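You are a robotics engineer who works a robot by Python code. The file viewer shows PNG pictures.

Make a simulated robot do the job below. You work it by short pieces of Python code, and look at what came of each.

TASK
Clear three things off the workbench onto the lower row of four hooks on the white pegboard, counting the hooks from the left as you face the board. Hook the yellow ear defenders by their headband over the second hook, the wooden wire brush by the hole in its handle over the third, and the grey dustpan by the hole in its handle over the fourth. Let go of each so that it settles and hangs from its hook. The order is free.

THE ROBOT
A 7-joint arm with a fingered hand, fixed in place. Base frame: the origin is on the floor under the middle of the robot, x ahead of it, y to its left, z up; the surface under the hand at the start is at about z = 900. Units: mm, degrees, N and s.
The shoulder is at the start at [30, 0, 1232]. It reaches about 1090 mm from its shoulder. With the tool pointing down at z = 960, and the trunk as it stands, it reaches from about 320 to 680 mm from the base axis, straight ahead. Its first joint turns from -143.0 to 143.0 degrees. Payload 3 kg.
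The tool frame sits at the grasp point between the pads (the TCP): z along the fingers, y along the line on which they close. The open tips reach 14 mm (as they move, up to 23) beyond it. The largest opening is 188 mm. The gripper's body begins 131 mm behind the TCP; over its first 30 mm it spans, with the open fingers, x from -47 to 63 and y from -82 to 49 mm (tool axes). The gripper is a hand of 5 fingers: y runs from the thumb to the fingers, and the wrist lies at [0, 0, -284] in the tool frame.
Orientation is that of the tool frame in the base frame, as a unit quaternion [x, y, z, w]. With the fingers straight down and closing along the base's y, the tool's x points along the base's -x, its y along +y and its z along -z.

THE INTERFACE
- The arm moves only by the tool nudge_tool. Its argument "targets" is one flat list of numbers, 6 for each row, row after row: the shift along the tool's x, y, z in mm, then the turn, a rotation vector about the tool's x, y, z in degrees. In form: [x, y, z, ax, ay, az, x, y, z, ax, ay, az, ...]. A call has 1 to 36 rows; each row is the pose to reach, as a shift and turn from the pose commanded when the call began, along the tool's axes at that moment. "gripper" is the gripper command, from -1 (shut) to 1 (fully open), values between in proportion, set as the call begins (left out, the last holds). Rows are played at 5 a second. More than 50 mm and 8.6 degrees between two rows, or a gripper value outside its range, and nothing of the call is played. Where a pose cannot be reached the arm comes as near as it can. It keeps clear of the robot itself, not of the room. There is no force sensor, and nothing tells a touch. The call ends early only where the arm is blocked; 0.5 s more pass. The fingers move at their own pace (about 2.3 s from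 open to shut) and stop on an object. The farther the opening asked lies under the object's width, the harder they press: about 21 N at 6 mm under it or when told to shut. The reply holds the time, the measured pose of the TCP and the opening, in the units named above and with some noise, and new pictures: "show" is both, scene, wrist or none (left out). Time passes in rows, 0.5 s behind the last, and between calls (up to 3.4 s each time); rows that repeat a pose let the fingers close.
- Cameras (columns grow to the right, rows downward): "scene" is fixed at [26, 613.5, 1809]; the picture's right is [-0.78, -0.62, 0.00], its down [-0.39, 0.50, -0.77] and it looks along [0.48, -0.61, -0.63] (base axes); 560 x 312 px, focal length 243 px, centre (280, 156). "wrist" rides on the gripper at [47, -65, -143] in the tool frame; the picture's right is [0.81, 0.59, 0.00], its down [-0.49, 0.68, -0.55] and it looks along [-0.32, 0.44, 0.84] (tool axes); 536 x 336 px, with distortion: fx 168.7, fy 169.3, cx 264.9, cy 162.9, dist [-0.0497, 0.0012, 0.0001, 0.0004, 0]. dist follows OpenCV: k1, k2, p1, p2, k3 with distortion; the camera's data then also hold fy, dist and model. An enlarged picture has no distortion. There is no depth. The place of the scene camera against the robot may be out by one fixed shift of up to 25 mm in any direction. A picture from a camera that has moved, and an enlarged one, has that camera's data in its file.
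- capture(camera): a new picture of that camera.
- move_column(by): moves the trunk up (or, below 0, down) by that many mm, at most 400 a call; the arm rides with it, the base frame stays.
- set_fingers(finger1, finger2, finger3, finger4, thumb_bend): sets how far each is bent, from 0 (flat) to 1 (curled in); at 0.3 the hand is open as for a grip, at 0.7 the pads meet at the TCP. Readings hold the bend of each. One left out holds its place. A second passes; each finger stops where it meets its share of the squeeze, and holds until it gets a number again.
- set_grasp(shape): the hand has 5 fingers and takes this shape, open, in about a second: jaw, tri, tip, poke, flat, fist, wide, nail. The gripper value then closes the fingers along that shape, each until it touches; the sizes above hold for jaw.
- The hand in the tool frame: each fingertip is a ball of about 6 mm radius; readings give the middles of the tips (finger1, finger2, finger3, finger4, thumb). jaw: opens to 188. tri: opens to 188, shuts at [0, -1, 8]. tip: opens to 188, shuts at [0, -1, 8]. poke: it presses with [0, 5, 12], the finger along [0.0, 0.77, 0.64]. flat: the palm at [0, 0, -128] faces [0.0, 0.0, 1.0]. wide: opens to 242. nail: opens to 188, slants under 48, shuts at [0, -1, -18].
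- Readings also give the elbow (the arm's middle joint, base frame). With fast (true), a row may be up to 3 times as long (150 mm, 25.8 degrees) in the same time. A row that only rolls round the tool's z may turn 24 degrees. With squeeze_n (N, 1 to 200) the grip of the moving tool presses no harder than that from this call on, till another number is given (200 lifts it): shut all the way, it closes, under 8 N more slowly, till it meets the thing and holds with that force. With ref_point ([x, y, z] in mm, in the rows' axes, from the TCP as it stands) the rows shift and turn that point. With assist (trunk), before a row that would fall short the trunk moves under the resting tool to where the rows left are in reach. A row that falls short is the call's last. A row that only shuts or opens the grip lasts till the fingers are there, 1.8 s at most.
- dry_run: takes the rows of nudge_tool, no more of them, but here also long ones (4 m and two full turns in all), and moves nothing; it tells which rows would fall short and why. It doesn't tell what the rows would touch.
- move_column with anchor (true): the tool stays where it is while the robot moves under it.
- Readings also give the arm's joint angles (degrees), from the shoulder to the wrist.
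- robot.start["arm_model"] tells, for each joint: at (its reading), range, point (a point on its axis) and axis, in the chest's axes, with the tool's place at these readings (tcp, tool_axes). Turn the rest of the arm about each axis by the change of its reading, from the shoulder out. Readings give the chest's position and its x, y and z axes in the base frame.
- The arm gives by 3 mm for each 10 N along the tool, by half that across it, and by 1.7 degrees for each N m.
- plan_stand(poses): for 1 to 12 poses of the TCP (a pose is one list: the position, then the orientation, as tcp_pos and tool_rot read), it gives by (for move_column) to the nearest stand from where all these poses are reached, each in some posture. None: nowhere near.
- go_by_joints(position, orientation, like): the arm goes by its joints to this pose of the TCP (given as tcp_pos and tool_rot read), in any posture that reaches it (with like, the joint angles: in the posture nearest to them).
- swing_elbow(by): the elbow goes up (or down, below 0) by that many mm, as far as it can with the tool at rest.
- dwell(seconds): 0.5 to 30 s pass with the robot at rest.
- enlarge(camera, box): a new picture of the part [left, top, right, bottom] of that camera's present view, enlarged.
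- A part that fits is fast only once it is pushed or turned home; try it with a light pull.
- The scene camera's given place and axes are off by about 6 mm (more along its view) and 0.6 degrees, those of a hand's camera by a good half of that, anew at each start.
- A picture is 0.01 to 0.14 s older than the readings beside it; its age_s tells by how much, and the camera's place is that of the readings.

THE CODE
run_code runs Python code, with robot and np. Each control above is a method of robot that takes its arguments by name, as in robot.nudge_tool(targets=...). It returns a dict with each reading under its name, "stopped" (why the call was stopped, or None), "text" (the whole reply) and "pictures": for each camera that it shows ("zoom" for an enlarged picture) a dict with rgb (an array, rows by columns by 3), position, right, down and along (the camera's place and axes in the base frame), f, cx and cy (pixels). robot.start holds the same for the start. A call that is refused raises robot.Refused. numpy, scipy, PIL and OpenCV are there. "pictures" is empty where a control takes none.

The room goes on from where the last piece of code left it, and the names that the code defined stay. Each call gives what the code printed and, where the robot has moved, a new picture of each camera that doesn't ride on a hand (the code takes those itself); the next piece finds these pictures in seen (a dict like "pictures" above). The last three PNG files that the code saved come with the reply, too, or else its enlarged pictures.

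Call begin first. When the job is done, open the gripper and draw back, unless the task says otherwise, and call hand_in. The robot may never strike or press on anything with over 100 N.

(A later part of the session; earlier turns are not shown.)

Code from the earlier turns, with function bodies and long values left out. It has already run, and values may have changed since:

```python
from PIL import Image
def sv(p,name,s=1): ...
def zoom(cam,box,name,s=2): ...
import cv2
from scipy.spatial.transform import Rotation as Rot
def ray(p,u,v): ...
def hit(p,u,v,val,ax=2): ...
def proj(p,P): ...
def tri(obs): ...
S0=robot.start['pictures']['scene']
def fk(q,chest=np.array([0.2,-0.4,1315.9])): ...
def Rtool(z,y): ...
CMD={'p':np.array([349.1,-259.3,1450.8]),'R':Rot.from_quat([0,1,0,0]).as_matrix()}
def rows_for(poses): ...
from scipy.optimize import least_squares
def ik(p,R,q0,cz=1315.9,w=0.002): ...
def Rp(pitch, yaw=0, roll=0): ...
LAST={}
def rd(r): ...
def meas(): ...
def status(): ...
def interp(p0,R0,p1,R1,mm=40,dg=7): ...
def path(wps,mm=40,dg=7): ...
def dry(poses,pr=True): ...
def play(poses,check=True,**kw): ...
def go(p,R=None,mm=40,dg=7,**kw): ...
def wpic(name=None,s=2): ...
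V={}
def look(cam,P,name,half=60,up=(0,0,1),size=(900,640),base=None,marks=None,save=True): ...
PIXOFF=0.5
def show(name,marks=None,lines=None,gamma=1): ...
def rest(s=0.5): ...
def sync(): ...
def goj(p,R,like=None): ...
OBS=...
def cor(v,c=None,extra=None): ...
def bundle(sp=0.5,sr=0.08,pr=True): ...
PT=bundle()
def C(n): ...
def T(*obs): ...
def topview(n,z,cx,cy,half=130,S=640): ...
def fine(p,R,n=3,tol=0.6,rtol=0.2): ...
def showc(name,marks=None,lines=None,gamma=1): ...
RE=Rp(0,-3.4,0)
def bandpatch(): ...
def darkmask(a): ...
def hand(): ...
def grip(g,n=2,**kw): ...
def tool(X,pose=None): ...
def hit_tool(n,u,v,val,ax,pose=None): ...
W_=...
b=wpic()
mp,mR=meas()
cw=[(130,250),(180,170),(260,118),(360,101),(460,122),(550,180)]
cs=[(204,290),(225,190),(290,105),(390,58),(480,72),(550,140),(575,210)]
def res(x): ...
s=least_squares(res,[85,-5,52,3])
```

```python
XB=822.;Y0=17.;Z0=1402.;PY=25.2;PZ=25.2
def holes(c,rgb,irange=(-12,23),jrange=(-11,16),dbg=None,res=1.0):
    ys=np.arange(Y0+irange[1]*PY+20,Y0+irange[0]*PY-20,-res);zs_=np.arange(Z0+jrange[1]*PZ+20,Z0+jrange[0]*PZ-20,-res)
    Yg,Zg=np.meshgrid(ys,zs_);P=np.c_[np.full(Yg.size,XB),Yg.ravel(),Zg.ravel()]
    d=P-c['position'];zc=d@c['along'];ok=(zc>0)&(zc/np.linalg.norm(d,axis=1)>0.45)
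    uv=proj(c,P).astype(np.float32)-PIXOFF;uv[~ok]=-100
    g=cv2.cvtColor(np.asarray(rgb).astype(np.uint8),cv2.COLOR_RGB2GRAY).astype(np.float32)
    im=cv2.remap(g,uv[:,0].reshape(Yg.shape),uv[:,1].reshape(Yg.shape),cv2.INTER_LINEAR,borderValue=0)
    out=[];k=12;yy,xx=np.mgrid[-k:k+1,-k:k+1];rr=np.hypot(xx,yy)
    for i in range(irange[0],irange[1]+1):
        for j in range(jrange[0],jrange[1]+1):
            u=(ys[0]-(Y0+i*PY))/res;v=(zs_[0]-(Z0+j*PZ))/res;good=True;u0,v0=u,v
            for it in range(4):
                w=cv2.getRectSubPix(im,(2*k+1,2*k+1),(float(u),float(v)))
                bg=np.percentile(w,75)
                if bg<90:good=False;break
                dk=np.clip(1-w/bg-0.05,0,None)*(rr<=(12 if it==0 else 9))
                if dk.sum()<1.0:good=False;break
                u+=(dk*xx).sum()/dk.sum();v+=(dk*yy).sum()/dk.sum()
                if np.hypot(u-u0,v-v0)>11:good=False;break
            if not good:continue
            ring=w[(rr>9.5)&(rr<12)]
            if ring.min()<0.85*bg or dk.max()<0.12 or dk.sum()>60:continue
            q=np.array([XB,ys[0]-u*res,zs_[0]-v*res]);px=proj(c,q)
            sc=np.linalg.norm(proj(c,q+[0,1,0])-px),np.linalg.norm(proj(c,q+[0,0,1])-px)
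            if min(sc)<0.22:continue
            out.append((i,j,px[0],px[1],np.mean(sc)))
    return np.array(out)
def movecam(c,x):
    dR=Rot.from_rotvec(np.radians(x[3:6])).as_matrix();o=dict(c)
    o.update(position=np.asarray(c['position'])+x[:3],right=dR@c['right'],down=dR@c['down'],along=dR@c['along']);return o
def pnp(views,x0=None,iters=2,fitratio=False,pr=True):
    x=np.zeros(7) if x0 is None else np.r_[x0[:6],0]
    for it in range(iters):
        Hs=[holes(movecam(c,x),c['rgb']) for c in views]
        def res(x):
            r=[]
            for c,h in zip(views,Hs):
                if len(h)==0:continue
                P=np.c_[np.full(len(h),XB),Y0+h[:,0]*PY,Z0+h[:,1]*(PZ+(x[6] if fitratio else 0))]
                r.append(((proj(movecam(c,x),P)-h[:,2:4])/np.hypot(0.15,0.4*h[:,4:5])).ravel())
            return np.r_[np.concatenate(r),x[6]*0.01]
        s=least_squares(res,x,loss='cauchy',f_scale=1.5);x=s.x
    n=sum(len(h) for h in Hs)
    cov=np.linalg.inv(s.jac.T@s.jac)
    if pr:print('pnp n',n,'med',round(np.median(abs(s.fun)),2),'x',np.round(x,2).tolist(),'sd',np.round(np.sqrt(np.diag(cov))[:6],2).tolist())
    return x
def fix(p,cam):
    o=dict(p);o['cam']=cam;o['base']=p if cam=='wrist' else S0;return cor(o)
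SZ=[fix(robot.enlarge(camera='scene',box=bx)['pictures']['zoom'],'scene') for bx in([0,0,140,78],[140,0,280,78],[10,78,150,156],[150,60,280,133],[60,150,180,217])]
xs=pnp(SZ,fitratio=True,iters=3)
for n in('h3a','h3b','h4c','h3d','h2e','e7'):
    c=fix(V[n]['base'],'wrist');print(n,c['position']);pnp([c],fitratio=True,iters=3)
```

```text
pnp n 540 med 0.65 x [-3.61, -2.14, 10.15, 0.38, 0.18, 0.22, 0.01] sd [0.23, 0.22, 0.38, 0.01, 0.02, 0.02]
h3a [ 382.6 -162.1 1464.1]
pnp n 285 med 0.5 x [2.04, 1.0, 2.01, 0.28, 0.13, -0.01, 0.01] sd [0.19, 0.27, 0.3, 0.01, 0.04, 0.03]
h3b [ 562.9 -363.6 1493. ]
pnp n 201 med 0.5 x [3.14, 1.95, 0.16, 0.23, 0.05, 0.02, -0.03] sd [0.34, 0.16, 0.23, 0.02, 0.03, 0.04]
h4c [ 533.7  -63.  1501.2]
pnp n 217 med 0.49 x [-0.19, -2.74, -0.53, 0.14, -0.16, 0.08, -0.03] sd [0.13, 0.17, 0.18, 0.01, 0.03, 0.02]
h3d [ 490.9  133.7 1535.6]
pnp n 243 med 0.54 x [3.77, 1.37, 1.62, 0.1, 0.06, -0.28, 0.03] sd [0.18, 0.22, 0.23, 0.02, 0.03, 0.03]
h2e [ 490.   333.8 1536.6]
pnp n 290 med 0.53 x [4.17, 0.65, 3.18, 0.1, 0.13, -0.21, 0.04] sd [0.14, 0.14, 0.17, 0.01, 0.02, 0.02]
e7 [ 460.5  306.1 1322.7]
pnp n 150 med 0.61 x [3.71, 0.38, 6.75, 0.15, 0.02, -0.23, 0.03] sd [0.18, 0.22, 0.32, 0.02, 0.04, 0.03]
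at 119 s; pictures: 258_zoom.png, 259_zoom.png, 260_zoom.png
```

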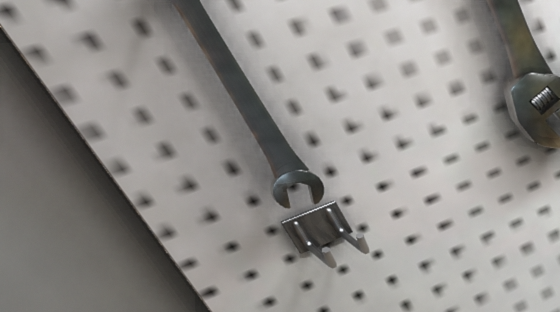

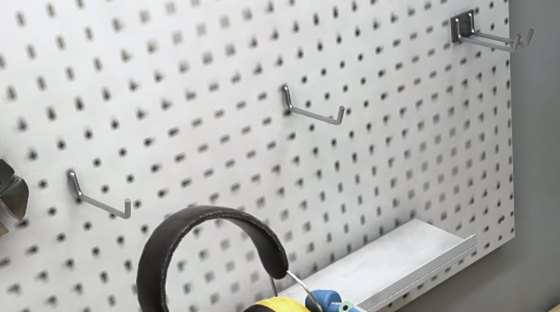

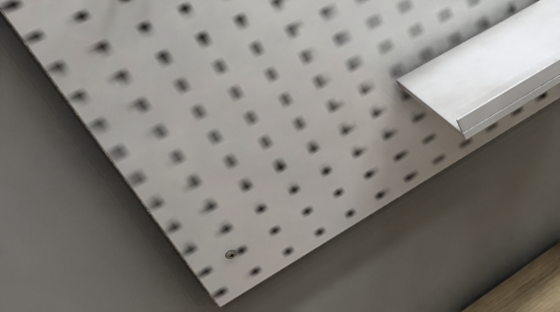

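```python
XS=pnp(SZ,x0=xs)
PN={}
def wkey(v):return tuple(np.round(np.asarray(v['position']),1))+tuple(np.round(np.asarray(v['base']['along']),3))
def B(n):
    """camera of view n in the board's frame"""
    v=V[n] if isinstance(n,str) else n
    if v['cam']=='scene':return movecam(cor(v),XS)
    k=id(v['base'])
    if k not in PN:PN[k]=(pnp([fix(v['base'],'wrist')],x0=np.array([3,0,3,0,0,0.]),iters=3,pr=False),v['base'])
    return movecam(cor(v),PN[k][0])
def TB(*obs):return tri([(B(n),u,v) for n,u,v in obs])
HK={}
for k in OBS:
    if k[0]=='h':
        HK[k],e=TB(*[(n,*uv) for n,uv in OBS[k].items()]);print(k,HK[k],e)
print(TB(('e7',308,347),('h2s',527,315)),TB(('e7',261,443),('h2s',376,267)))
print('shelf lip',TB(('shL',309,311),('es5',150,469)),TB(('shL',313,462),('es5',153,494)),TB(('shL',503,158),('es5',93,396)))
b=wpic();pnp([fix(b,'wrist')],x0=np.array([3,0,5,0,0,0.]))
zz=[]
for bx in([60,0,280,138],[270,0,490,138],[280,130,500,268]):
    z=robot.enlarge(camera='wrist',box=bx)['pictures']['zoom'];z=dict(z,cam='wrist',base=b);zz.append(cor(z))
pnp(zz,x0=np.array([3,0,5,0,0,0.]));Image.new('RGB',(8,8)).save('none.png')
```

```text
pnp n 540 med 0.65 x [-3.53, -2.02, 9.9, 0.38, 0.16, 0.21, 0.0] sd [0.21, 0.18, 0.25, 0.01, 0.02, 0.01]
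h3tip [ 739.6   17.2 1404.5] [0.3 0.1 0.5 0.1 0.2]
h3bend [ 748.1   17.  1387.1] [0.4 0.  0.4 0.3 0.2]
h3root [ 816.9   16.9 1382.5] [0.4 0.3 0.4 0.3 0.4]
h2tip [ 739.1  243.9 1404.7] [0.3 0.5 0.3]
h2bend [ 748.1  243.5 1386.8] [0.  0.2 0.2]
h2root [ 816.   243.8 1383.2] [0.2 0.4 0.2]
h4Ltip [ 729.9 -223.7 1405.1] [0.2 0.5 0.5 0.1]
h4Rtip [ 729.7 -245.6 1405.1] [0.1 0.4 0.4 0.1]
h4Lbend [ 737.8 -223.8 1388. ] [0.3 0.8 0.9 0.3]
h4Rbend [ 737.7 -245.7 1388. ] [0.2 0.5 0.8 0.2]
h4Lroot [ 816.  -223.4 1382.7] [0.2 0.1 0.1]
h4Rroot [ 815.9 -245.4 1382.8] [0.1 0.2 0.2]
(array([ 739.8,  243.8, 1404.3]), array([0.1, 0.1])) (array([ 814.8,  244. , 1383.9]), array([0.6, 0.6]))
shelf lip (array([ 724.8,  397.8, 1207.7]), array([0.6, 0.6])) (array([ 726.5,  397.7, 1186.9]), array([0.8, 0.8])) (array([ 821.3,  397.2, 1193.9]), array([0.4, 0.4]))
pnp n 151 med 0.59 x [3.9, 0.47, 7.0, 0.17, 0.04, -0.25, 0.0] sd [0.14, 0.21, 0.26, 0.01, 0.03, 0.03]
pnp n 212 med 0.73 x [4.09, 0.58, 6.34, 0.15, -0.04, -0.22, 0.0] sd [0.12, 0.15, 0.14, 0.01, 0.02, 0.02]
at 119 s; pictures: none.png
```

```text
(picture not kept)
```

```python
def truepose(n):
    v=V[n] if isinstance(n,str) else n
    c1=cor(v);c2=B(v)
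    M1=np.array([c1['right'],c1['down'],c1['along']]).T;M2=np.array([c2['right'],c2['down'],c2['along']]).T
    dR=M2@np.linalg.inv(M1);U,_,Vt=np.linalg.svd(dR);dR=U@Vt
    # tool pose that goes with the picture's own camera data
    b=v['base'];Rb=np.array([b['right'],b['down'],b['along']]).T
    Rt=Rb@RCT.T;U,_,Vt=np.linalg.svd(Rt);Rt=U@Vt;pt=np.asarray(b['position'])-Rt@PCT
    return c2['position']+dR@(pt-c1['position']),dR@Rt
# nominal camera in the tool frame, averaged over the pictures so far
a=[];bb=[]
for n,v in V.items():
    if v.get('cam')=='wrist' and 'mpose' in v:
        p,R=v['mpose'];b=v['base'];a.append((np.asarray(b['position'])-p)@R);bb.append(R.T@np.array([b['right'],b['down'],b['along']]).T)
PCT=np.median(a,0);RCT=np.median(bb,0);U,_,Vt=np.linalg.svd(RCT);RCT=U@Vt;print(PCT,np.std(a,0),np.round(RCT.T,4).tolist())
tp=truepose('e7');print(tp[0]-meas()[0])
def hitB(n,u,v,val,ax,pose):
    p,R=pose;o,d=ray(B(n),u,v);o=(o-p)@R;d=d@R;return o+d*(val-o[ax])/d[ax]
for a,s in [((134,396),(219,399)),((671,402),(577,256))]:
    X,e=TB(('e7',*a),('es6',*s));print(tool(X,tp),e)
def res(x):
    r=[]
    for n,cc in(('e7',cw),('es6',cs)):
        for uv in cc:
            P=hitB(n,*uv,x[3],2,tp);P=hitB(n,*uv,x[3]+x[4]*(P[0]-x[0]),2,tp);r.append(np.hypot(P[0]-x[0],P[1]-x[1])-x[2])
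    return r
s=least_squares(res,[85,-5,52,3,0.1]);print(np.round(s.x,2).tolist(),np.round(s.fun,1))
print('far inner edge',hitB('e7',340,198,s.x[0]+s.x[2]-8,0,tp))
print('far wires',hitB('es6',176,582,-58,1,tp),hitB('es5',436,425,-58,1,tp))
```

```text
[  47.8  -65.2 -142.8] [1.  0.6 0.9] [[0.8088, 0.588, 0.0005], [-0.4925, 0.678, -0.5457], [-0.3213, 0.4411, 0.838]]
[3.5 0.1 6.7]
[ 72.2 -57.7   9.8] [0.2 0.2]
[79.1 45.6 10.3] [0. 0.]
[88.13, -7.47, 53.23, 10.49, 0.24] [ 0.6  0.4  0.2  0.2  0.1 -1.4 -0.9 -0.1 -0.4  0.2  0.7  0.5 -0. ]
far inner edge [133.4 -13.6  55. ]
far wires [  0.3 -58.   37.9] [ 13.4 -58.  -25.9]
at 119 s; pictures: none, as the robot has not moved
```

```python
XW=[np.array([3,0,5,0,0,0.])]
def locate(name='loc',pr=True):
    rd(robot.dwell(seconds=0.5))
    b=wpic();v=dict(b,cam='wrist',base=b,mpose=meas());V[name]=v
    x=pnp([cor(v)],x0=XW[0],iters=3,pr=pr);PN[id(b)]=(x,b);XW[0]=x
    TP[:]=truepose(v);return TP[0],TP[1]
TP=[None,None]
def toC(p,R):
    """true pose -> command pose, by the last locate"""
    return np.asarray(p,float)+OFF[0],OFF[1]@R
OFF=[np.zeros(3),np.eye(3)]
def setoff():
    OFF[0]=CMD['p']-TP[0];OFF[1]=CMD['R']@TP[1].T
def Rx(a):return Rot.from_euler('x',a,degrees=True).as_matrix()
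RH=Rx(-18)@Rp(94,0,180);print(np.round(RH,2).tolist())
AP=np.array([133.4,-8,55.])
def poseAt(P,pt,R):return np.asarray(P,float)-R@pt,R
locate();setoff();print(OFF[0])
pp=[poseAt([690,243.7,1416.5],AP,RH),poseAt([797,243.7,1416.5],AP,RH),poseAt([797,243.7,1387],AP,RH)];print([p[0] for p in pp])
dry(path([toC(*p) for p in pp]))
play(path([toC(*pp[0])],mm=20,dg=5))
rd(robot.set_fingers(finger4=0.46,finger1=0.44));rest();hand()
wpic('w.png');look('scene',[720,230,1300],'es5',220);
```

```text
[[-0.07, -0.0, 1.0], [0.31, -0.95, 0.02], [0.95, 0.31, 0.07]]
pnp n 152 med 0.63 x [4.12, 0.72, 6.94, 0.17, 0.05, -0.25, 0.0] sd [0.14, 0.21, 0.25, 0.01, 0.03, 0.03]
[-2.9 -0.2 -6.8]
[array([ 644.4,  193.8, 1288.8]), array([ 751.4,  193.8, 1288.8]), array([ 751.4,  193.8, 1259.3])]
every row is in reach
t 121.0 p [ 642.1  192.8 1281.6] err [ 0.5 -0.8 -0.3] rerr [-0.26, -0.04, -0.01] w 59.6 q [-36.5, 16.7, -9.2, 34.3, 49.1, -30.2, 85.9] cz 1308.6 stop None
t 122.4 p [ 642.1  192.7 1281.4] err [ 0.5 -0.9 -0.5] rerr [-0.26, 0.15, 0.13] w 63.7 q [-36.6, 16.8, -9.2, 34.3, 49.2, -30.2, 85.9] cz 1308.6 stop None
shape fingers w 63.7 bend [0.44, 0.43, 0.47, 0.46, 0.46] tips [[63.3, -20.8, 12.1], [41.8, 57.4, 8.6], [-35.1, 48.8, 7.6], [-59.2, -19.2, 11.8], [-0.2, -67.0, 7.7]]
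at 122 s; pictures: scene, w.png, es5.png
```

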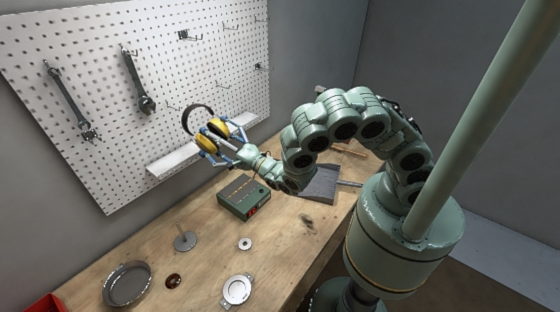

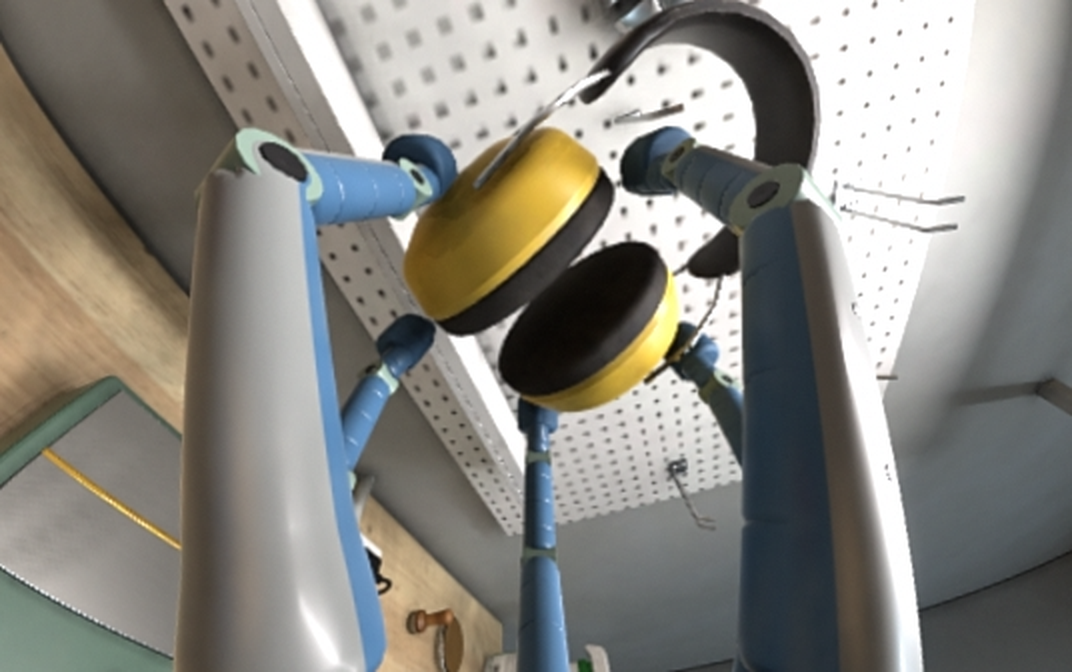

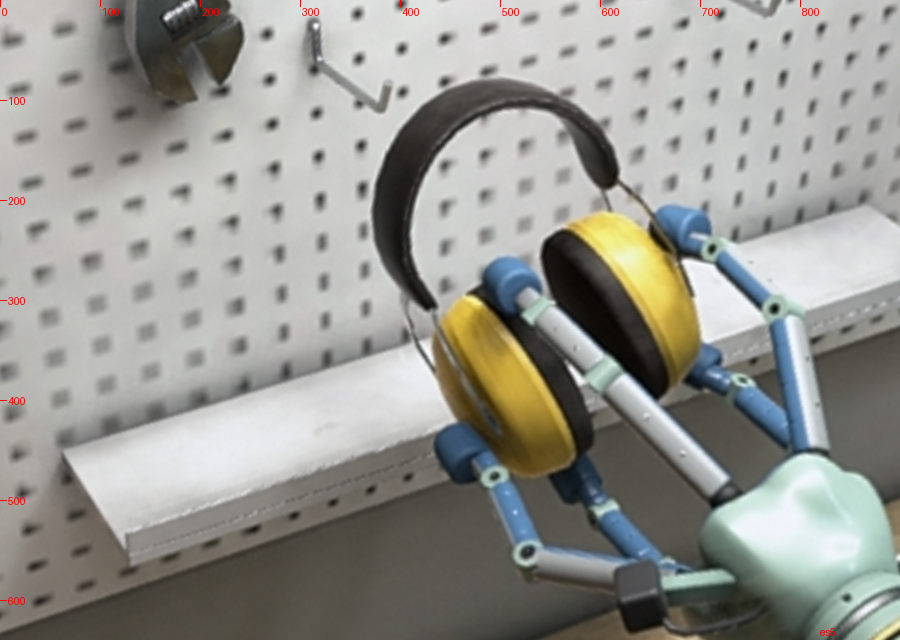

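```python
rd(robot.set_fingers(finger4=0.0));rd(robot.dwell(seconds=1.0));hand()
locate();setoff();print(TP[0],TP[0]+TP[1]@AP)
play(path([toC(*poseAt([725,243.7,1417.5],AP,RH))],mm=10));locate();setoff();print(TP[0]+TP[1]@AP)
play(path([toC(*poseAt([760,243.7,1417.5],AP,RH))],mm=8));locate();setoff();print(TP[0]+TP[1]@AP)
sv(V['loc'],'w.png',2);look('scene',[740,230,1290],'es5',220);
```

```text
shape fingers w 63.7 bend [0.44, 0.43, 0.47, 0.15, 0.43] tips [[63.3, -20.8, 12.1], [41.8, 57.4, 8.6], [-35.1, 48.8, 7.6], [-115.6, -38.5, -6.4], [-0.2, -67.0, 7.7]]
pnp n 111 med 0.57 x [3.68, 0.38, 6.32, 0.25, -0.02, -0.22, 0.0] sd [0.19, 0.24, 0.24, 0.02, 0.03, 0.03]
[ 645.   193.3 1287.4] [ 690.4  243.3 1415.1]
t 126.4 p [ 677.2  193.6 1284.8] err [ 1.2 -0.5  0.5] rerr [-0.32, 0.03, -0.25] w 63.7 q [-30.7, 17.1, -11.2, 32.3, 46.9, -28.5, 83.0] cz 1308.6 stop None
pnp n 118 med 0.59 x [3.55, 0.5, 5.96, 0.15, -0.05, -0.2, 0.0] sd [0.2, 0.23, 0.22, 0.02, 0.03, 0.03]
[ 724.7  243.9 1418.2]
t 128.4 p [ 711.3  192.2 1283.2] err [ 0.1 -1.9 -0.4] rerr [-0.01, 0.26, 0.05] w 63.7 q [-24.5, 17.8, -12.7, 30.1, 43.7, -26.9, 80.5] cz 1308.6 stop None
pnp n 130 med 0.62 x [3.68, 0.24, 7.27, 0.14, -0.02, -0.23, 0.0] sd [0.17, 0.19, 0.2, 0.02, 0.02, 0.03]
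[ 759.8  242.7 1416.8]
at 129 s; pictures: scene, w.png, es5.png
```

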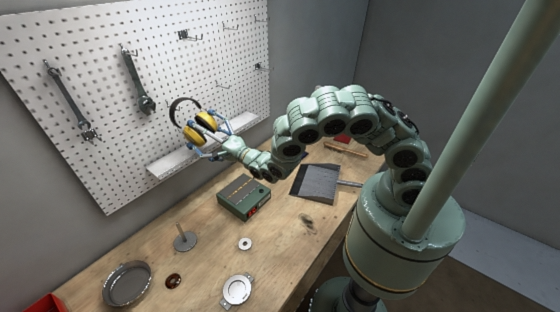

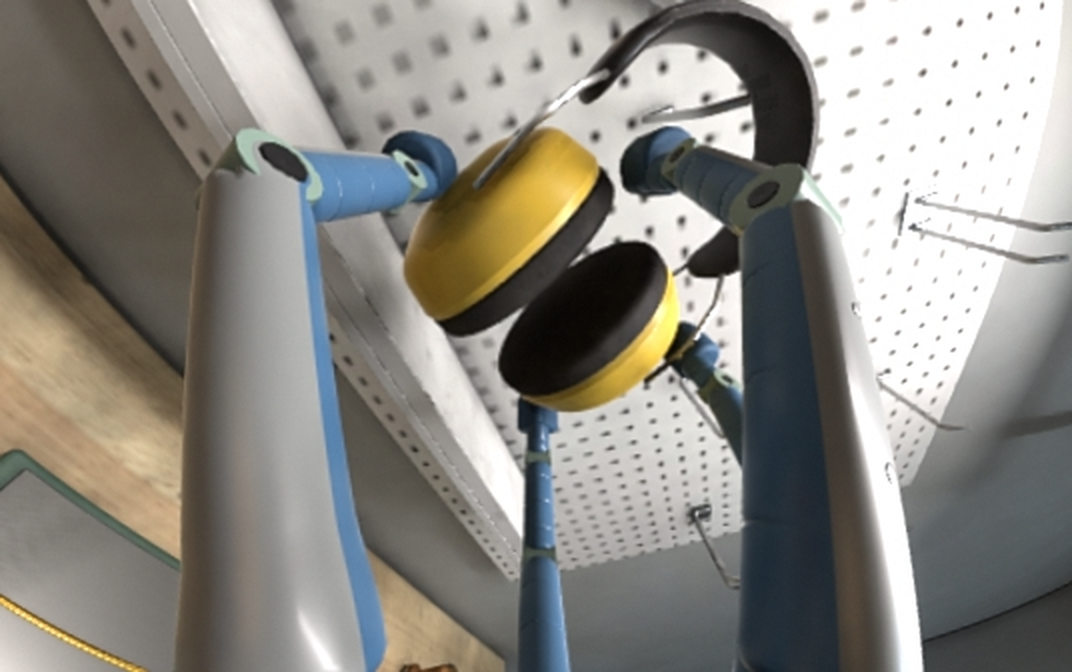

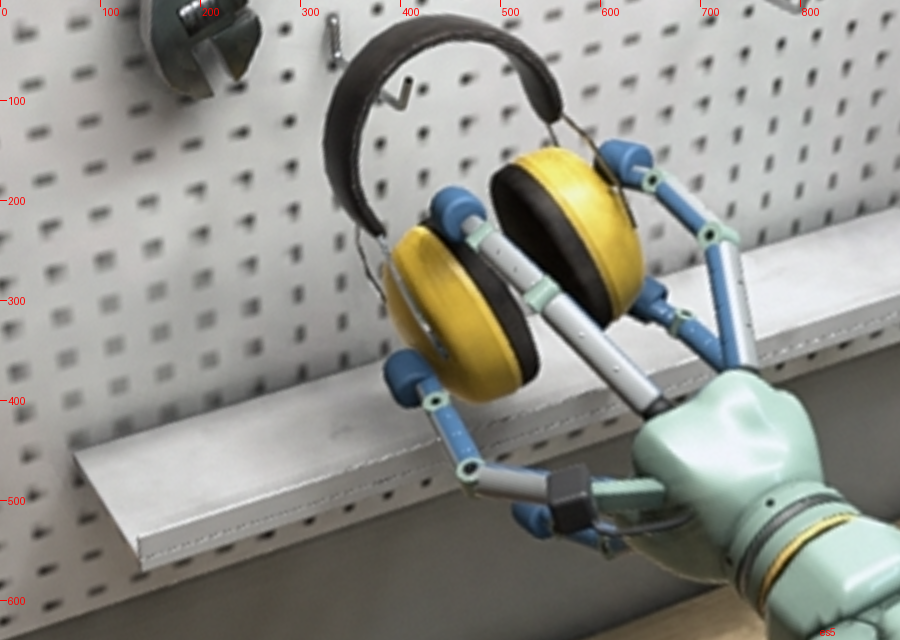

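```python
hand();t4=TP[0]+TP[1]@np.array(LAST['fingertips'][3]);print('f4',t4)
if t4[2]<1170:
    play(path([toC(*poseAt([796,243.7,1416],AP,RH))],mm=8));locate();setoff();print(TP[0]+TP[1]@AP)
    play(path([toC(*poseAt([796,243.7,1396],AP,RH))],mm=5));locate();setoff();print(TP[0]+TP[1]@AP)
    print(TP[0]+np.array(LAST['fingertips'])@TP[1].T)
    sv(V['loc'],'w.png',2);look('scene',[760,230,1290],'es5',200);
```

```text
shape fingers w 63.7 bend [0.44, 0.43, 0.47, 0.15, 0.43] tips [[63.3, -20.8, 12.1], [41.8, 57.4, 8.6], [-35.1, 48.8, 7.6], [-115.6, -38.5, -6.4], [-0.2, -67.0, 7.7]]
f4 [ 715.2  194.7 1167. ]
t 131.0 p [ 747.9  194.2 1282. ] err [ 0.2 -0.4 -0.8] rerr [-0.02, 0.12, 0.13] w 63.7 q [-19.4, 18.8, -13.4, 27.5, 41.9, -25.5, 75.6] cz 1308.6 stop None
pnp n 126 med 0.57 x [2.3, -0.53, 7.27, 0.22, -0.06, -0.22, 0.0] sd [0.16, 0.2, 0.2, 0.02, 0.02, 0.03]
[ 794.6  244.5 1416.1]
t 133.5 p [ 749.4  193.2 1262.2] err [ 0.5 -0.8 -0.5] rerr [-0.11, 0.04, 0.08] w 63.7 q [-18.8, 20.1, -13.2, 27.0, 41.5, -26.2, 75.2] cz 1308.6 stop None
pnp n 138 med 0.6 x [2.99, -0.16, 7.45, 0.19, 0.03, -0.14, 0.0] sd [0.17, 0.19, 0.19, 0.02, 0.02, 0.03]
[ 797.4  243.7 1395.2]
[[ 759.6  233.2 1321.9]
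 [ 757.6  152.2 1325.5]
 [ 762.   136.5 1249.9]
 [ 753.9  194.3 1145.5]
 [ 759.8  257.4 1247. ]]
at 134 s; pictures: scene, w.png, es5.png
```

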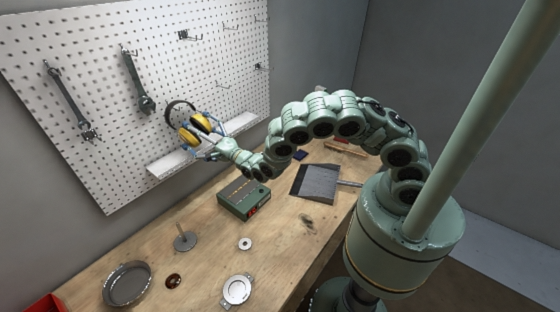

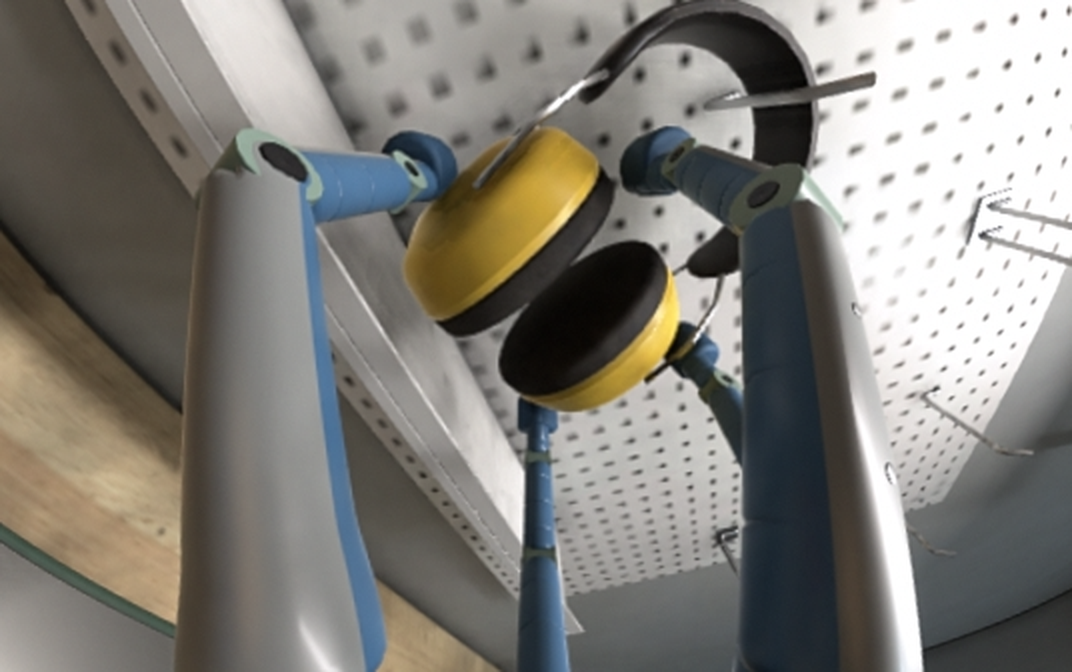

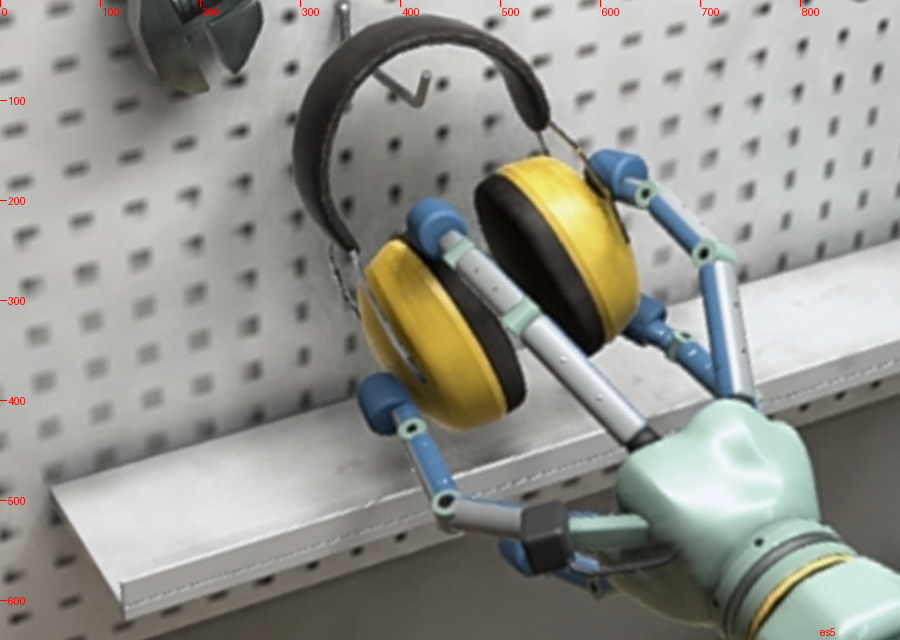

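```python
play(path([toC(*poseAt([796,243.7,1387.0],AP,RH))],mm=3));locate();setoff();print(TP[0]+TP[1]@AP)
rd(robot.set_fingers(finger1=0.40,finger2=0.40,finger3=0.43));rd(robot.dwell(seconds=1));hand()
wpic('w.png')
rd(robot.set_fingers(finger2=0.35,finger3=0.39,thumb_bend=0.40));rd(robot.dwell(seconds=1));hand()
wpic('w2.png');look('scene',[760,230,1290],'es5',200);
```

```text
t 134.8 p [ 746.9  193.7 1255.5] err [-0.4 -0.5  1. ] rerr [-0.29, -0.11, 0.14] w 63.7 q [-19.2, 20.4, -13.1, 27.0, 41.7, -26.6, 75.5] cz 1308.6 stop None
pnp n 140 med 0.64 x [2.0, 0.77, 6.06, 0.16, 0.06, -0.15, 0.0] sd [0.17, 0.23, 0.22, 0.02, 0.02, 0.03]
[ 794.3  244.6 1388.8]
shape fingers w 71.0 bend [0.4, 0.41, 0.43, 0.0, 0.39] tips [[73.4, -23.9, 6.7], [44.3, 61.1, 8.6], [-40.8, 55.5, 7.6], [-136.5, -44.3, -16.6], [0.0, -68.7, 7.5]]
shape fingers w 74.1 bend [0.4, 0.35, 0.39, 0.0, 0.4] tips [[73.4, -23.9, 6.7], [51.7, 71.3, 6.6], [-47.3, 63.2, 8.0], [-136.5, -44.3, -16.6], [-0.4, -74.3, 3.7]]
at 140 s; pictures: scene, w.png, w2.png, es5.png
```

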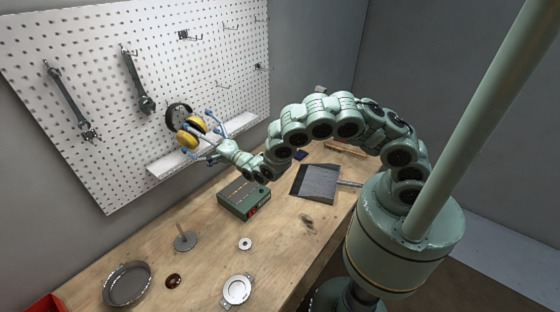

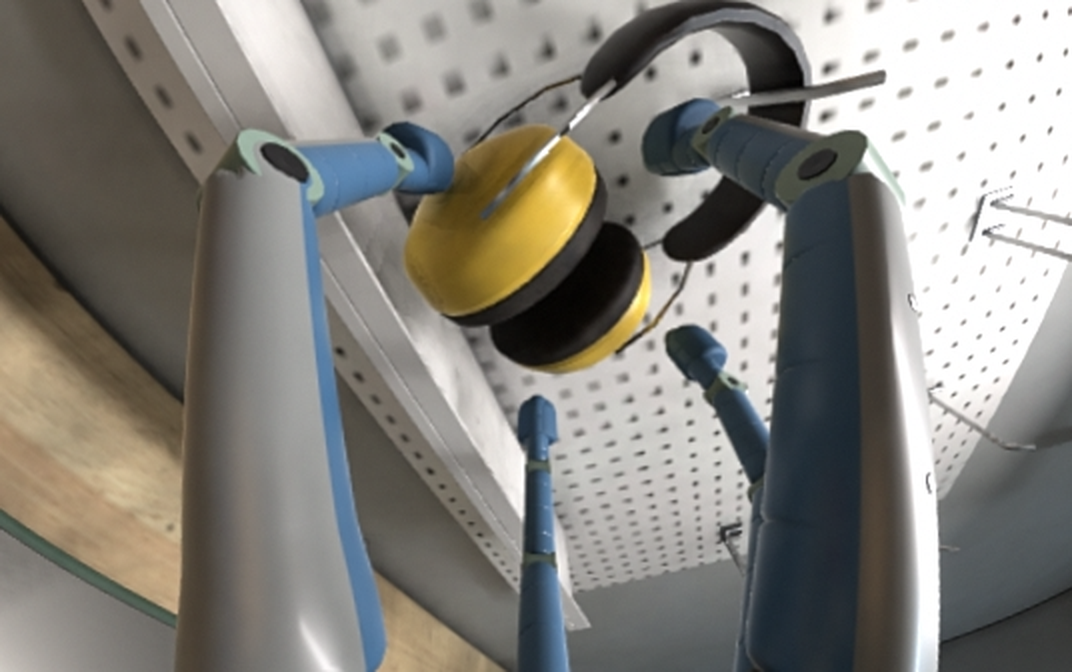

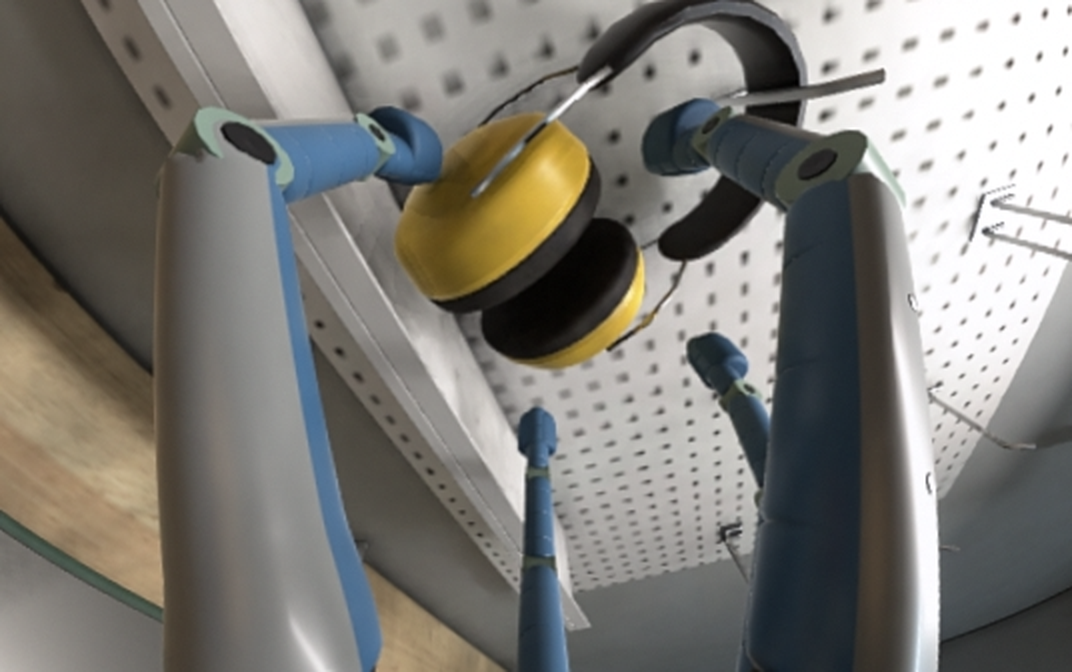

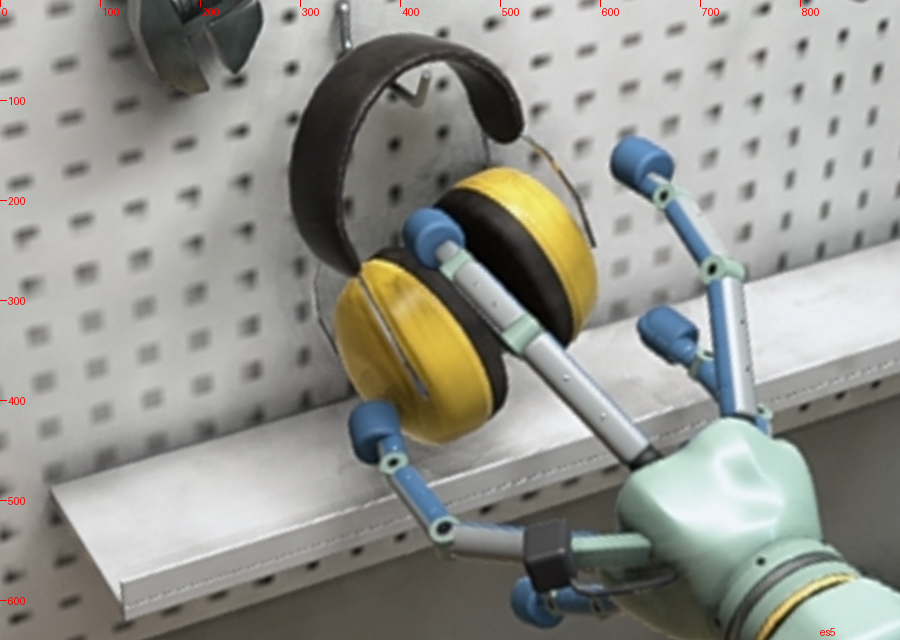

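```python
rd(robot.set_fingers(thumb_bend=0.35,finger2=0.3));rd(robot.set_fingers(thumb_bend=0.29));hand()
go(CMD['p']+[-4,16,3],mm=3);rest(1.0)
look('scene',[760,240,1290],'es5',200);wpic('w.png');
```

```text
shape fingers w 88.0 bend [0.4, 0.3, 0.39, 0.0, 0.32] tips [[73.4, -23.9, 6.7], [59.0, 81.3, 7.8], [-47.3, 63.2, 8.0], [-136.5, -44.3, -16.6], [1.0, -96.3, 7.3]]
t 144.7 p [ 742.5  208.9 1256.3] err [-0.8 -1.3 -1.2] rerr [-0.13, -0.11, 0.14] w 92.8 q [-21.3, 20.4, -12.8, 26.8, 43.4, -26.4, 74.2] cz 1308.6 stop None
t 145.7 p [ 742.6  209.  1256.3] err [-0.7 -1.2 -1.2] rerr [-0.13, -0.11, 0.14] w 92.8 q [-21.3, 20.4, -12.8, 26.8, 43.4, -26.4, 74.2] cz 1308.6 stop None
at 146 s; pictures: scene, es5.png, w.png
```

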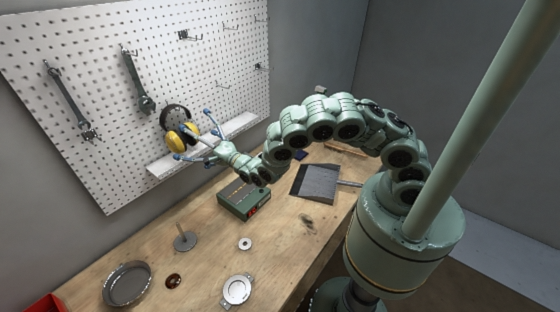

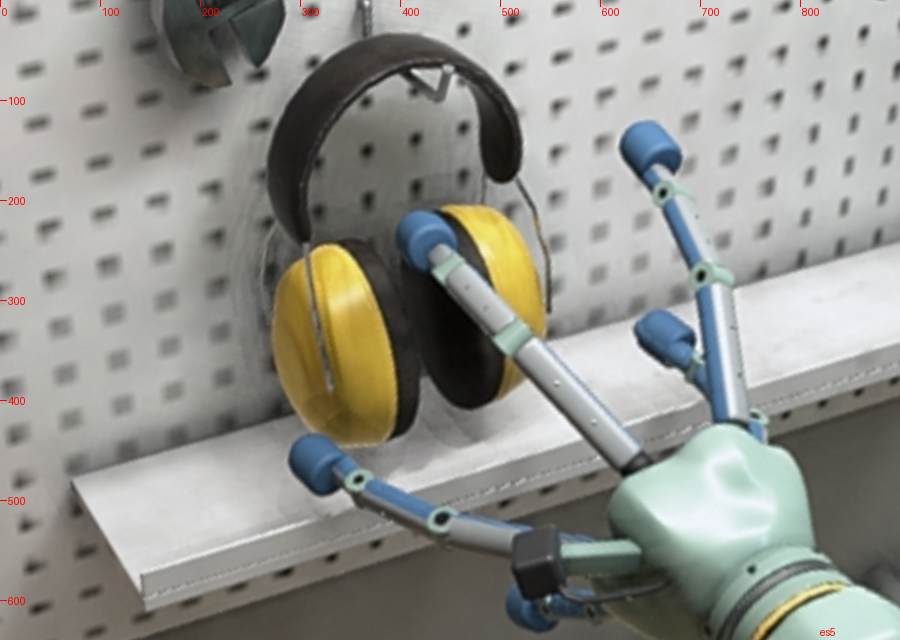

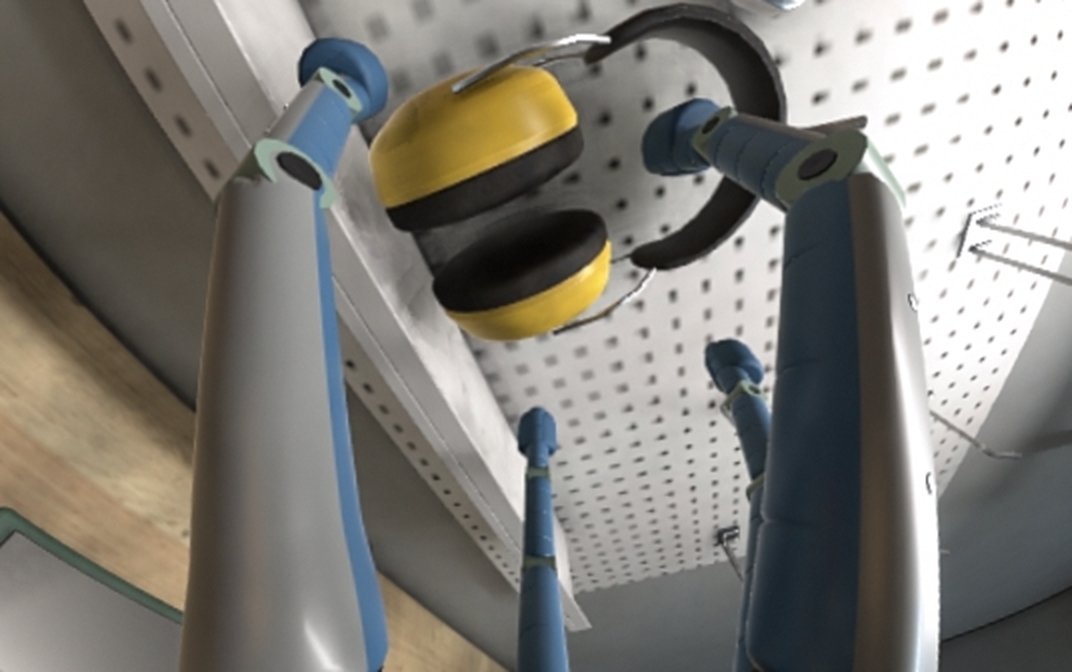

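```python
go(CMD['p']+[-50,0,3],mm=8);go(CMD['p']+[-70,0,0],mm=20)
rd(robot.set_grasp(shape='jaw'));rest(2.0);hand()
locate();look('scene',[780,240,1300],'es5',170);look('wrist',[780,243,1300],'e8',170,base=V['loc']['base']);
```

```text
t 147.6 p [ 694.4  208.9 1259.9] err [ 1.1 -1.3 -0.6] rerr [-0.27, -0.05, -0.04] w 92.8 q [-27.6, 19.7, -13.9, 29.8, 50.2, -28.0, 81.5] cz 1317.5 stop None
t 148.9 p [ 623.1  209.8 1260.2] err [-0.2 -0.4 -0.3] rerr [-0.11, -0.05, -0.03] w 92.8 q [-41.1, 18.8, -9.0, 33.8, 54.7, -31.2, 88.0] cz 1317.5 stop None
t 151.8 p [ 623.   210.1 1260.1] err [-0.3 -0.1 -0.4] rerr [-0.29, -0.11, 0.14] w 187.5 q [-41.2, 18.9, -8.9, 33.8, 54.8, -31.2, 87.9] cz 1317.5 stop None
shape jaw w 187.5 bend [0.3, 0.3, 0.3, 0.3, 0.3] tips [[96.3, -30.4, 8.2], [59.0, 81.3, 7.8], [-59.1, 80.7, 7.4], [-95.8, -30.3, 6.8], [-0.8, -100.0, 8.0]]
pnp n 183 med 0.55 x [3.84, -0.93, 7.94, 0.16, -0.02, -0.25, 0.0] sd [0.22, 0.26, 0.27, 0.02, 0.04, 0.04]
at 152 s; pictures: scene, es5.png, e8.png
```

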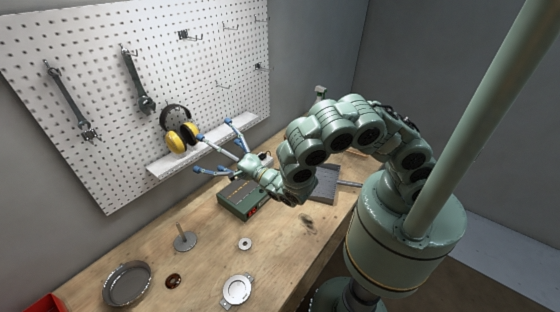

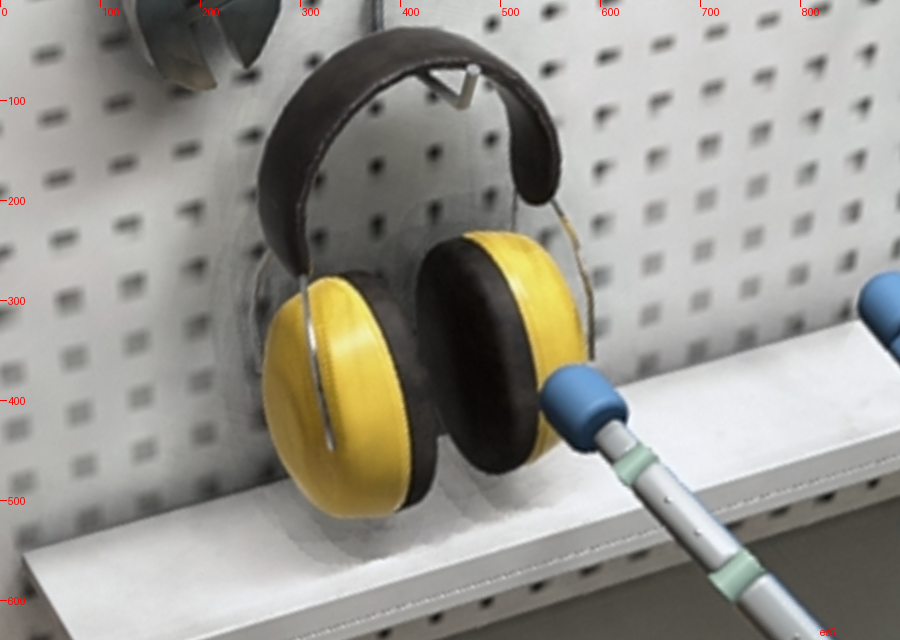

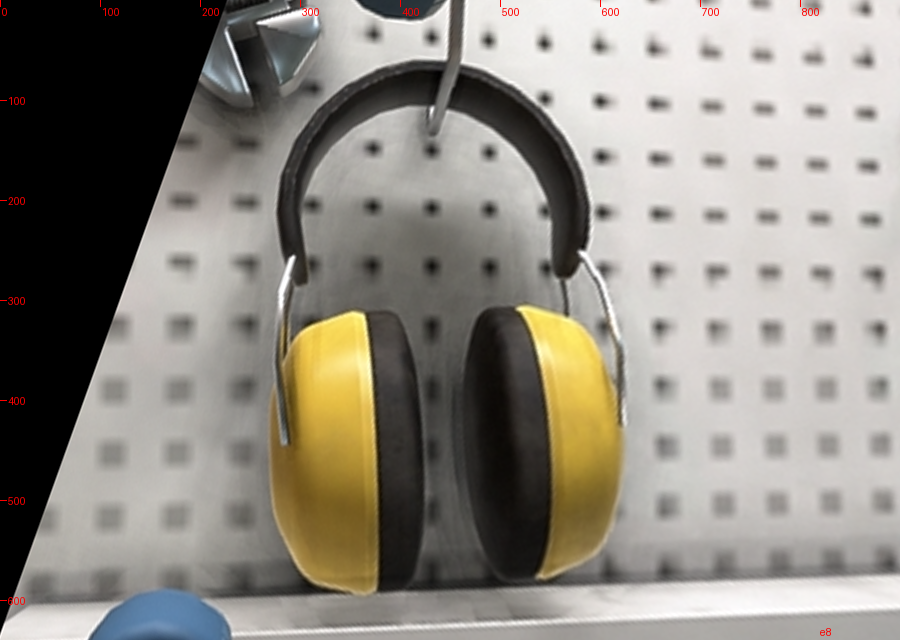

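```python
RB0=Rp(0,10,0)
W_=[([560,150,1270],Rp(60,0,150)),([520,-50,1250],Rp(30,0,90)),([450,-330,1180],Rp(5,0,20)),([385,-490,1060],RB0)]
dry(path(W_))
play(path(W_[:2]));rest()
rd(robot.set_grasp(shape='tri'));grip(-0.55,n=8);rest()
locate()
def tipsW(pose):return pose[0]+np.array(LAST['fingertips'])@pose[1].T
v=look('wrist',meas()[0]+meas()[1]@[0,0,8],'ft',55,up=meas()[1]@[0.59,-0.81,0],base=V['loc']['base'],save=False)
def showB(name,marks=None,lines=None,gamma=1):
    V['_'+name]=B(name);show('_'+name,marks,lines,gamma)
showB('ft',marks=np.vstack([tipsW(TP),TP[0]+TP[1]@[0,0,8]]),gamma=0.7)
look('scene',meas()[0],'fts',70,save=False);showB('fts',marks=np.vstack([tipsW(TP),TP[0]+TP[1]@[0,0,8]]),gamma=0.7)
```

```text
would fall short: row 3, 4, 5, 6, 7, 8, 9, 10, 11, 12, 13, 14, 15, 16, 17, 18, 19, 20, 21, 22, 23, 24, 25, 26, 27, 28, 29, 30, 31, 32, 33 (row 3: joint 4 at its end (1 is at the shoulder); short by 13.0 mm and 5.0 degrees; another posture of the arm reaches the last pose; with assist the robot looks for a place from which the rows are in reach)
NOT PLAYED: would fall short: row 3, 4, 5, 6, 7, 8, 9, 10, 11, 12, 13, 14, 15, 16 (row 3: joint 4 at its end (1 is at the shoulder); short by 13.0 mm and 5.0 degrees; another posture of the arm reaches the last pose; with assist the robot looks for a place from which the rows are in reach)
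t 152.8 p [ 623.   210.1 1260. ] err [-0.3 -0.1 -0.5] rerr [-0.29, -0.11, 0.14] w 187.5 q [-41.2, 18.9, -8.9, 33.8, 54.8, -31.2, 87.9] cz 1317.5 stop None
shape tri w 42.7 bend [0.0, 0.61, 0.61, 0.0, 0.61] tips [[138.1, -45.0, -17.6], [15.9, 21.6, 7.1], [-16.0, 22.6, 8.0], [-136.7, -44.8, -17.8], [-0.2, -28.4, 7.0]]
t 158.2 p [ 623.   210.1 1260. ] err [-0.3 -0.1 -0.5] rerr [-0.29, -0.11, 0.14] w 42.7 q [-41.2, 18.9, -8.9, 33.8, 54.8, -31.2, 87.9] cz 1317.5 stop None
pnp n 168 med 0.5 x [3.8, -1.05, 8.03, 0.19, -0.04, -0.22, 0.0] sd [0.18, 0.23, 0.29, 0.02, 0.04, 0.03]
at 159 s; pictures: scene, _ft.png, _fts.png
```

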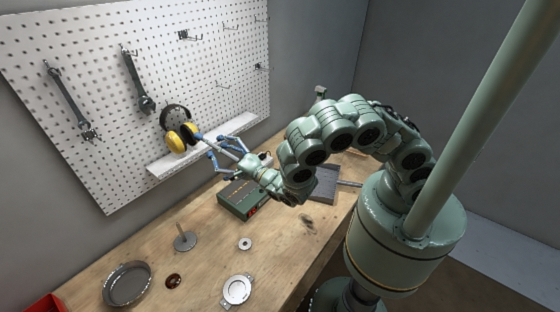

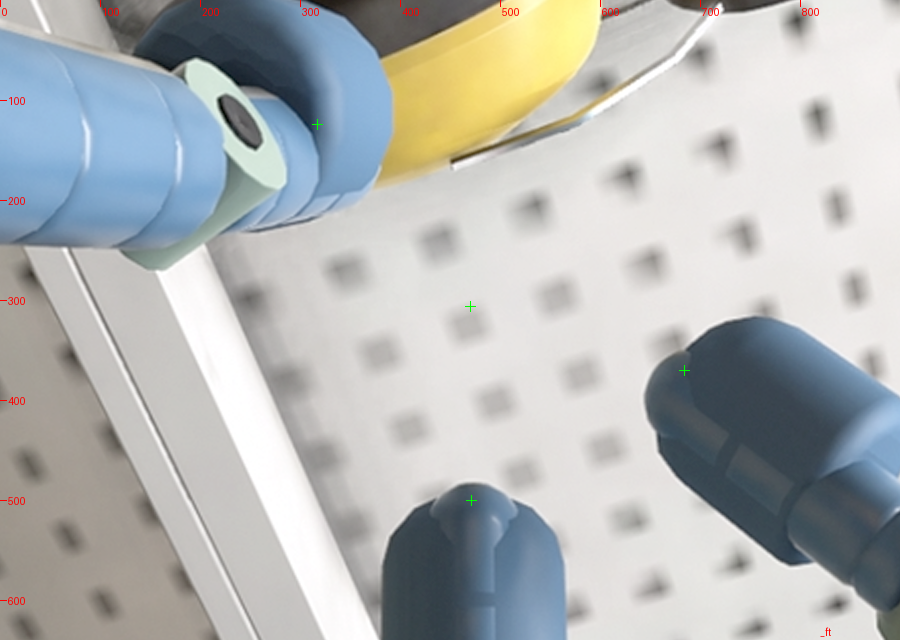

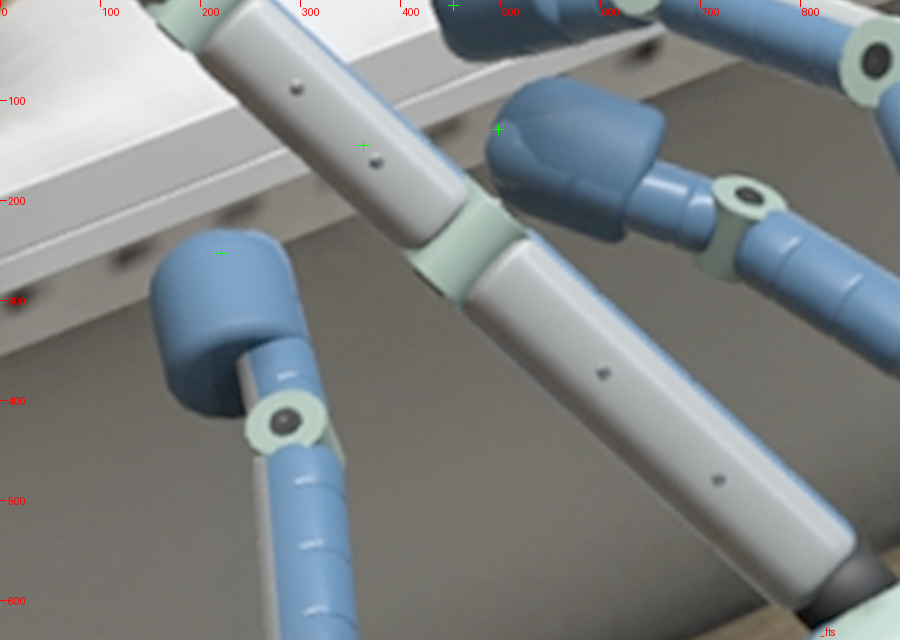

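```python
X,e=TB(('ft',475,527),('fts',524,146));print(tool(X,TP),e,LAST['fingertips'][2])
o,d=ray(B('ft'),690,396);P=tipsW(TP)[1]+TP[1]@(tool(X,TP)-LAST['fingertips'][2]);print(proj(B('ft'),P))
W_=[([650,150,1290],Rp(60,0,170)),([600,-50,1270],Rp(30,0,120)),([480,-330,1180],Rp(5,0,40)),([385,-490,1060],RB0)]
dry(path(W_));
```

```text
[-15.8  23.1   2.2] [0.3 0.3] [-16.0, 22.6, 8.0]
[695.1 396.9]
every row is in reach
at 159 s; pictures: scene
```

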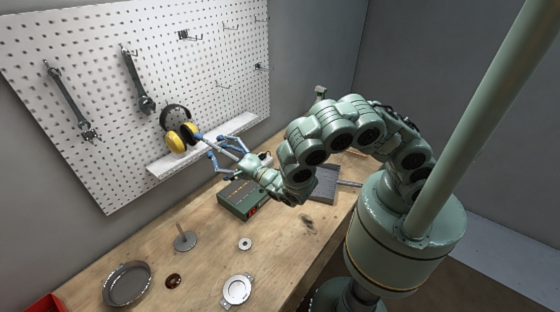

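```python
rd(robot.set_grasp(shape='jaw'));grip(-0.4,n=6)
ok=play(path(W_,mm=35));rest()
if ok:
    rd(robot.set_grasp(shape='tri'));rest()
    b=wpic('w.png');look('wrist',[400,-488,940],'b3',150,up=(0,1,0),base=b);look('scene',[400,-488,945],'bs3',170)
```

```text
shape jaw w 57.2 bend [0.58, 0.58, 0.58, 0.58, 0.58] tips [[32.1, -10.2, 7.0], [20.1, 27.9, 7.8], [-20.5, 27.1, 7.2], [-31.8, -10.5, 7.6], [-0.3, -34.3, 7.1]]
t 170.6 p [ 386.5 -491.8 1059.3] err [ 1.5 -1.8 -0.7] rerr [0.01, -0.11, 0.21] w 57.4 q [26.9, 26.1, 18.7, 4.1, -6.9, 27.6, -163.0] cz 1317.3 stop None
t 171.1 p [ 386.6 -490.2 1058.7] err [ 1.6 -0.2 -1.3] rerr [0.01, -0.11, 0.21] w 57.4 q [26.7, 26.1, 18.7, 4.2, -7.0, 27.5, -162.8] cz 1317.4 stop None
t 172.6 p [ 386.6 -490.2 1058.8] err [ 1.6 -0.2 -1.2] rerr [0.01, -0.11, 0.1] w 187.7 q [26.7, 26.1, 18.8, 4.2, -7.0, 27.5, -162.7] cz 1317.4 stop None
at 173 s; pictures: scene, w.png, b3.png, bs3.png
```

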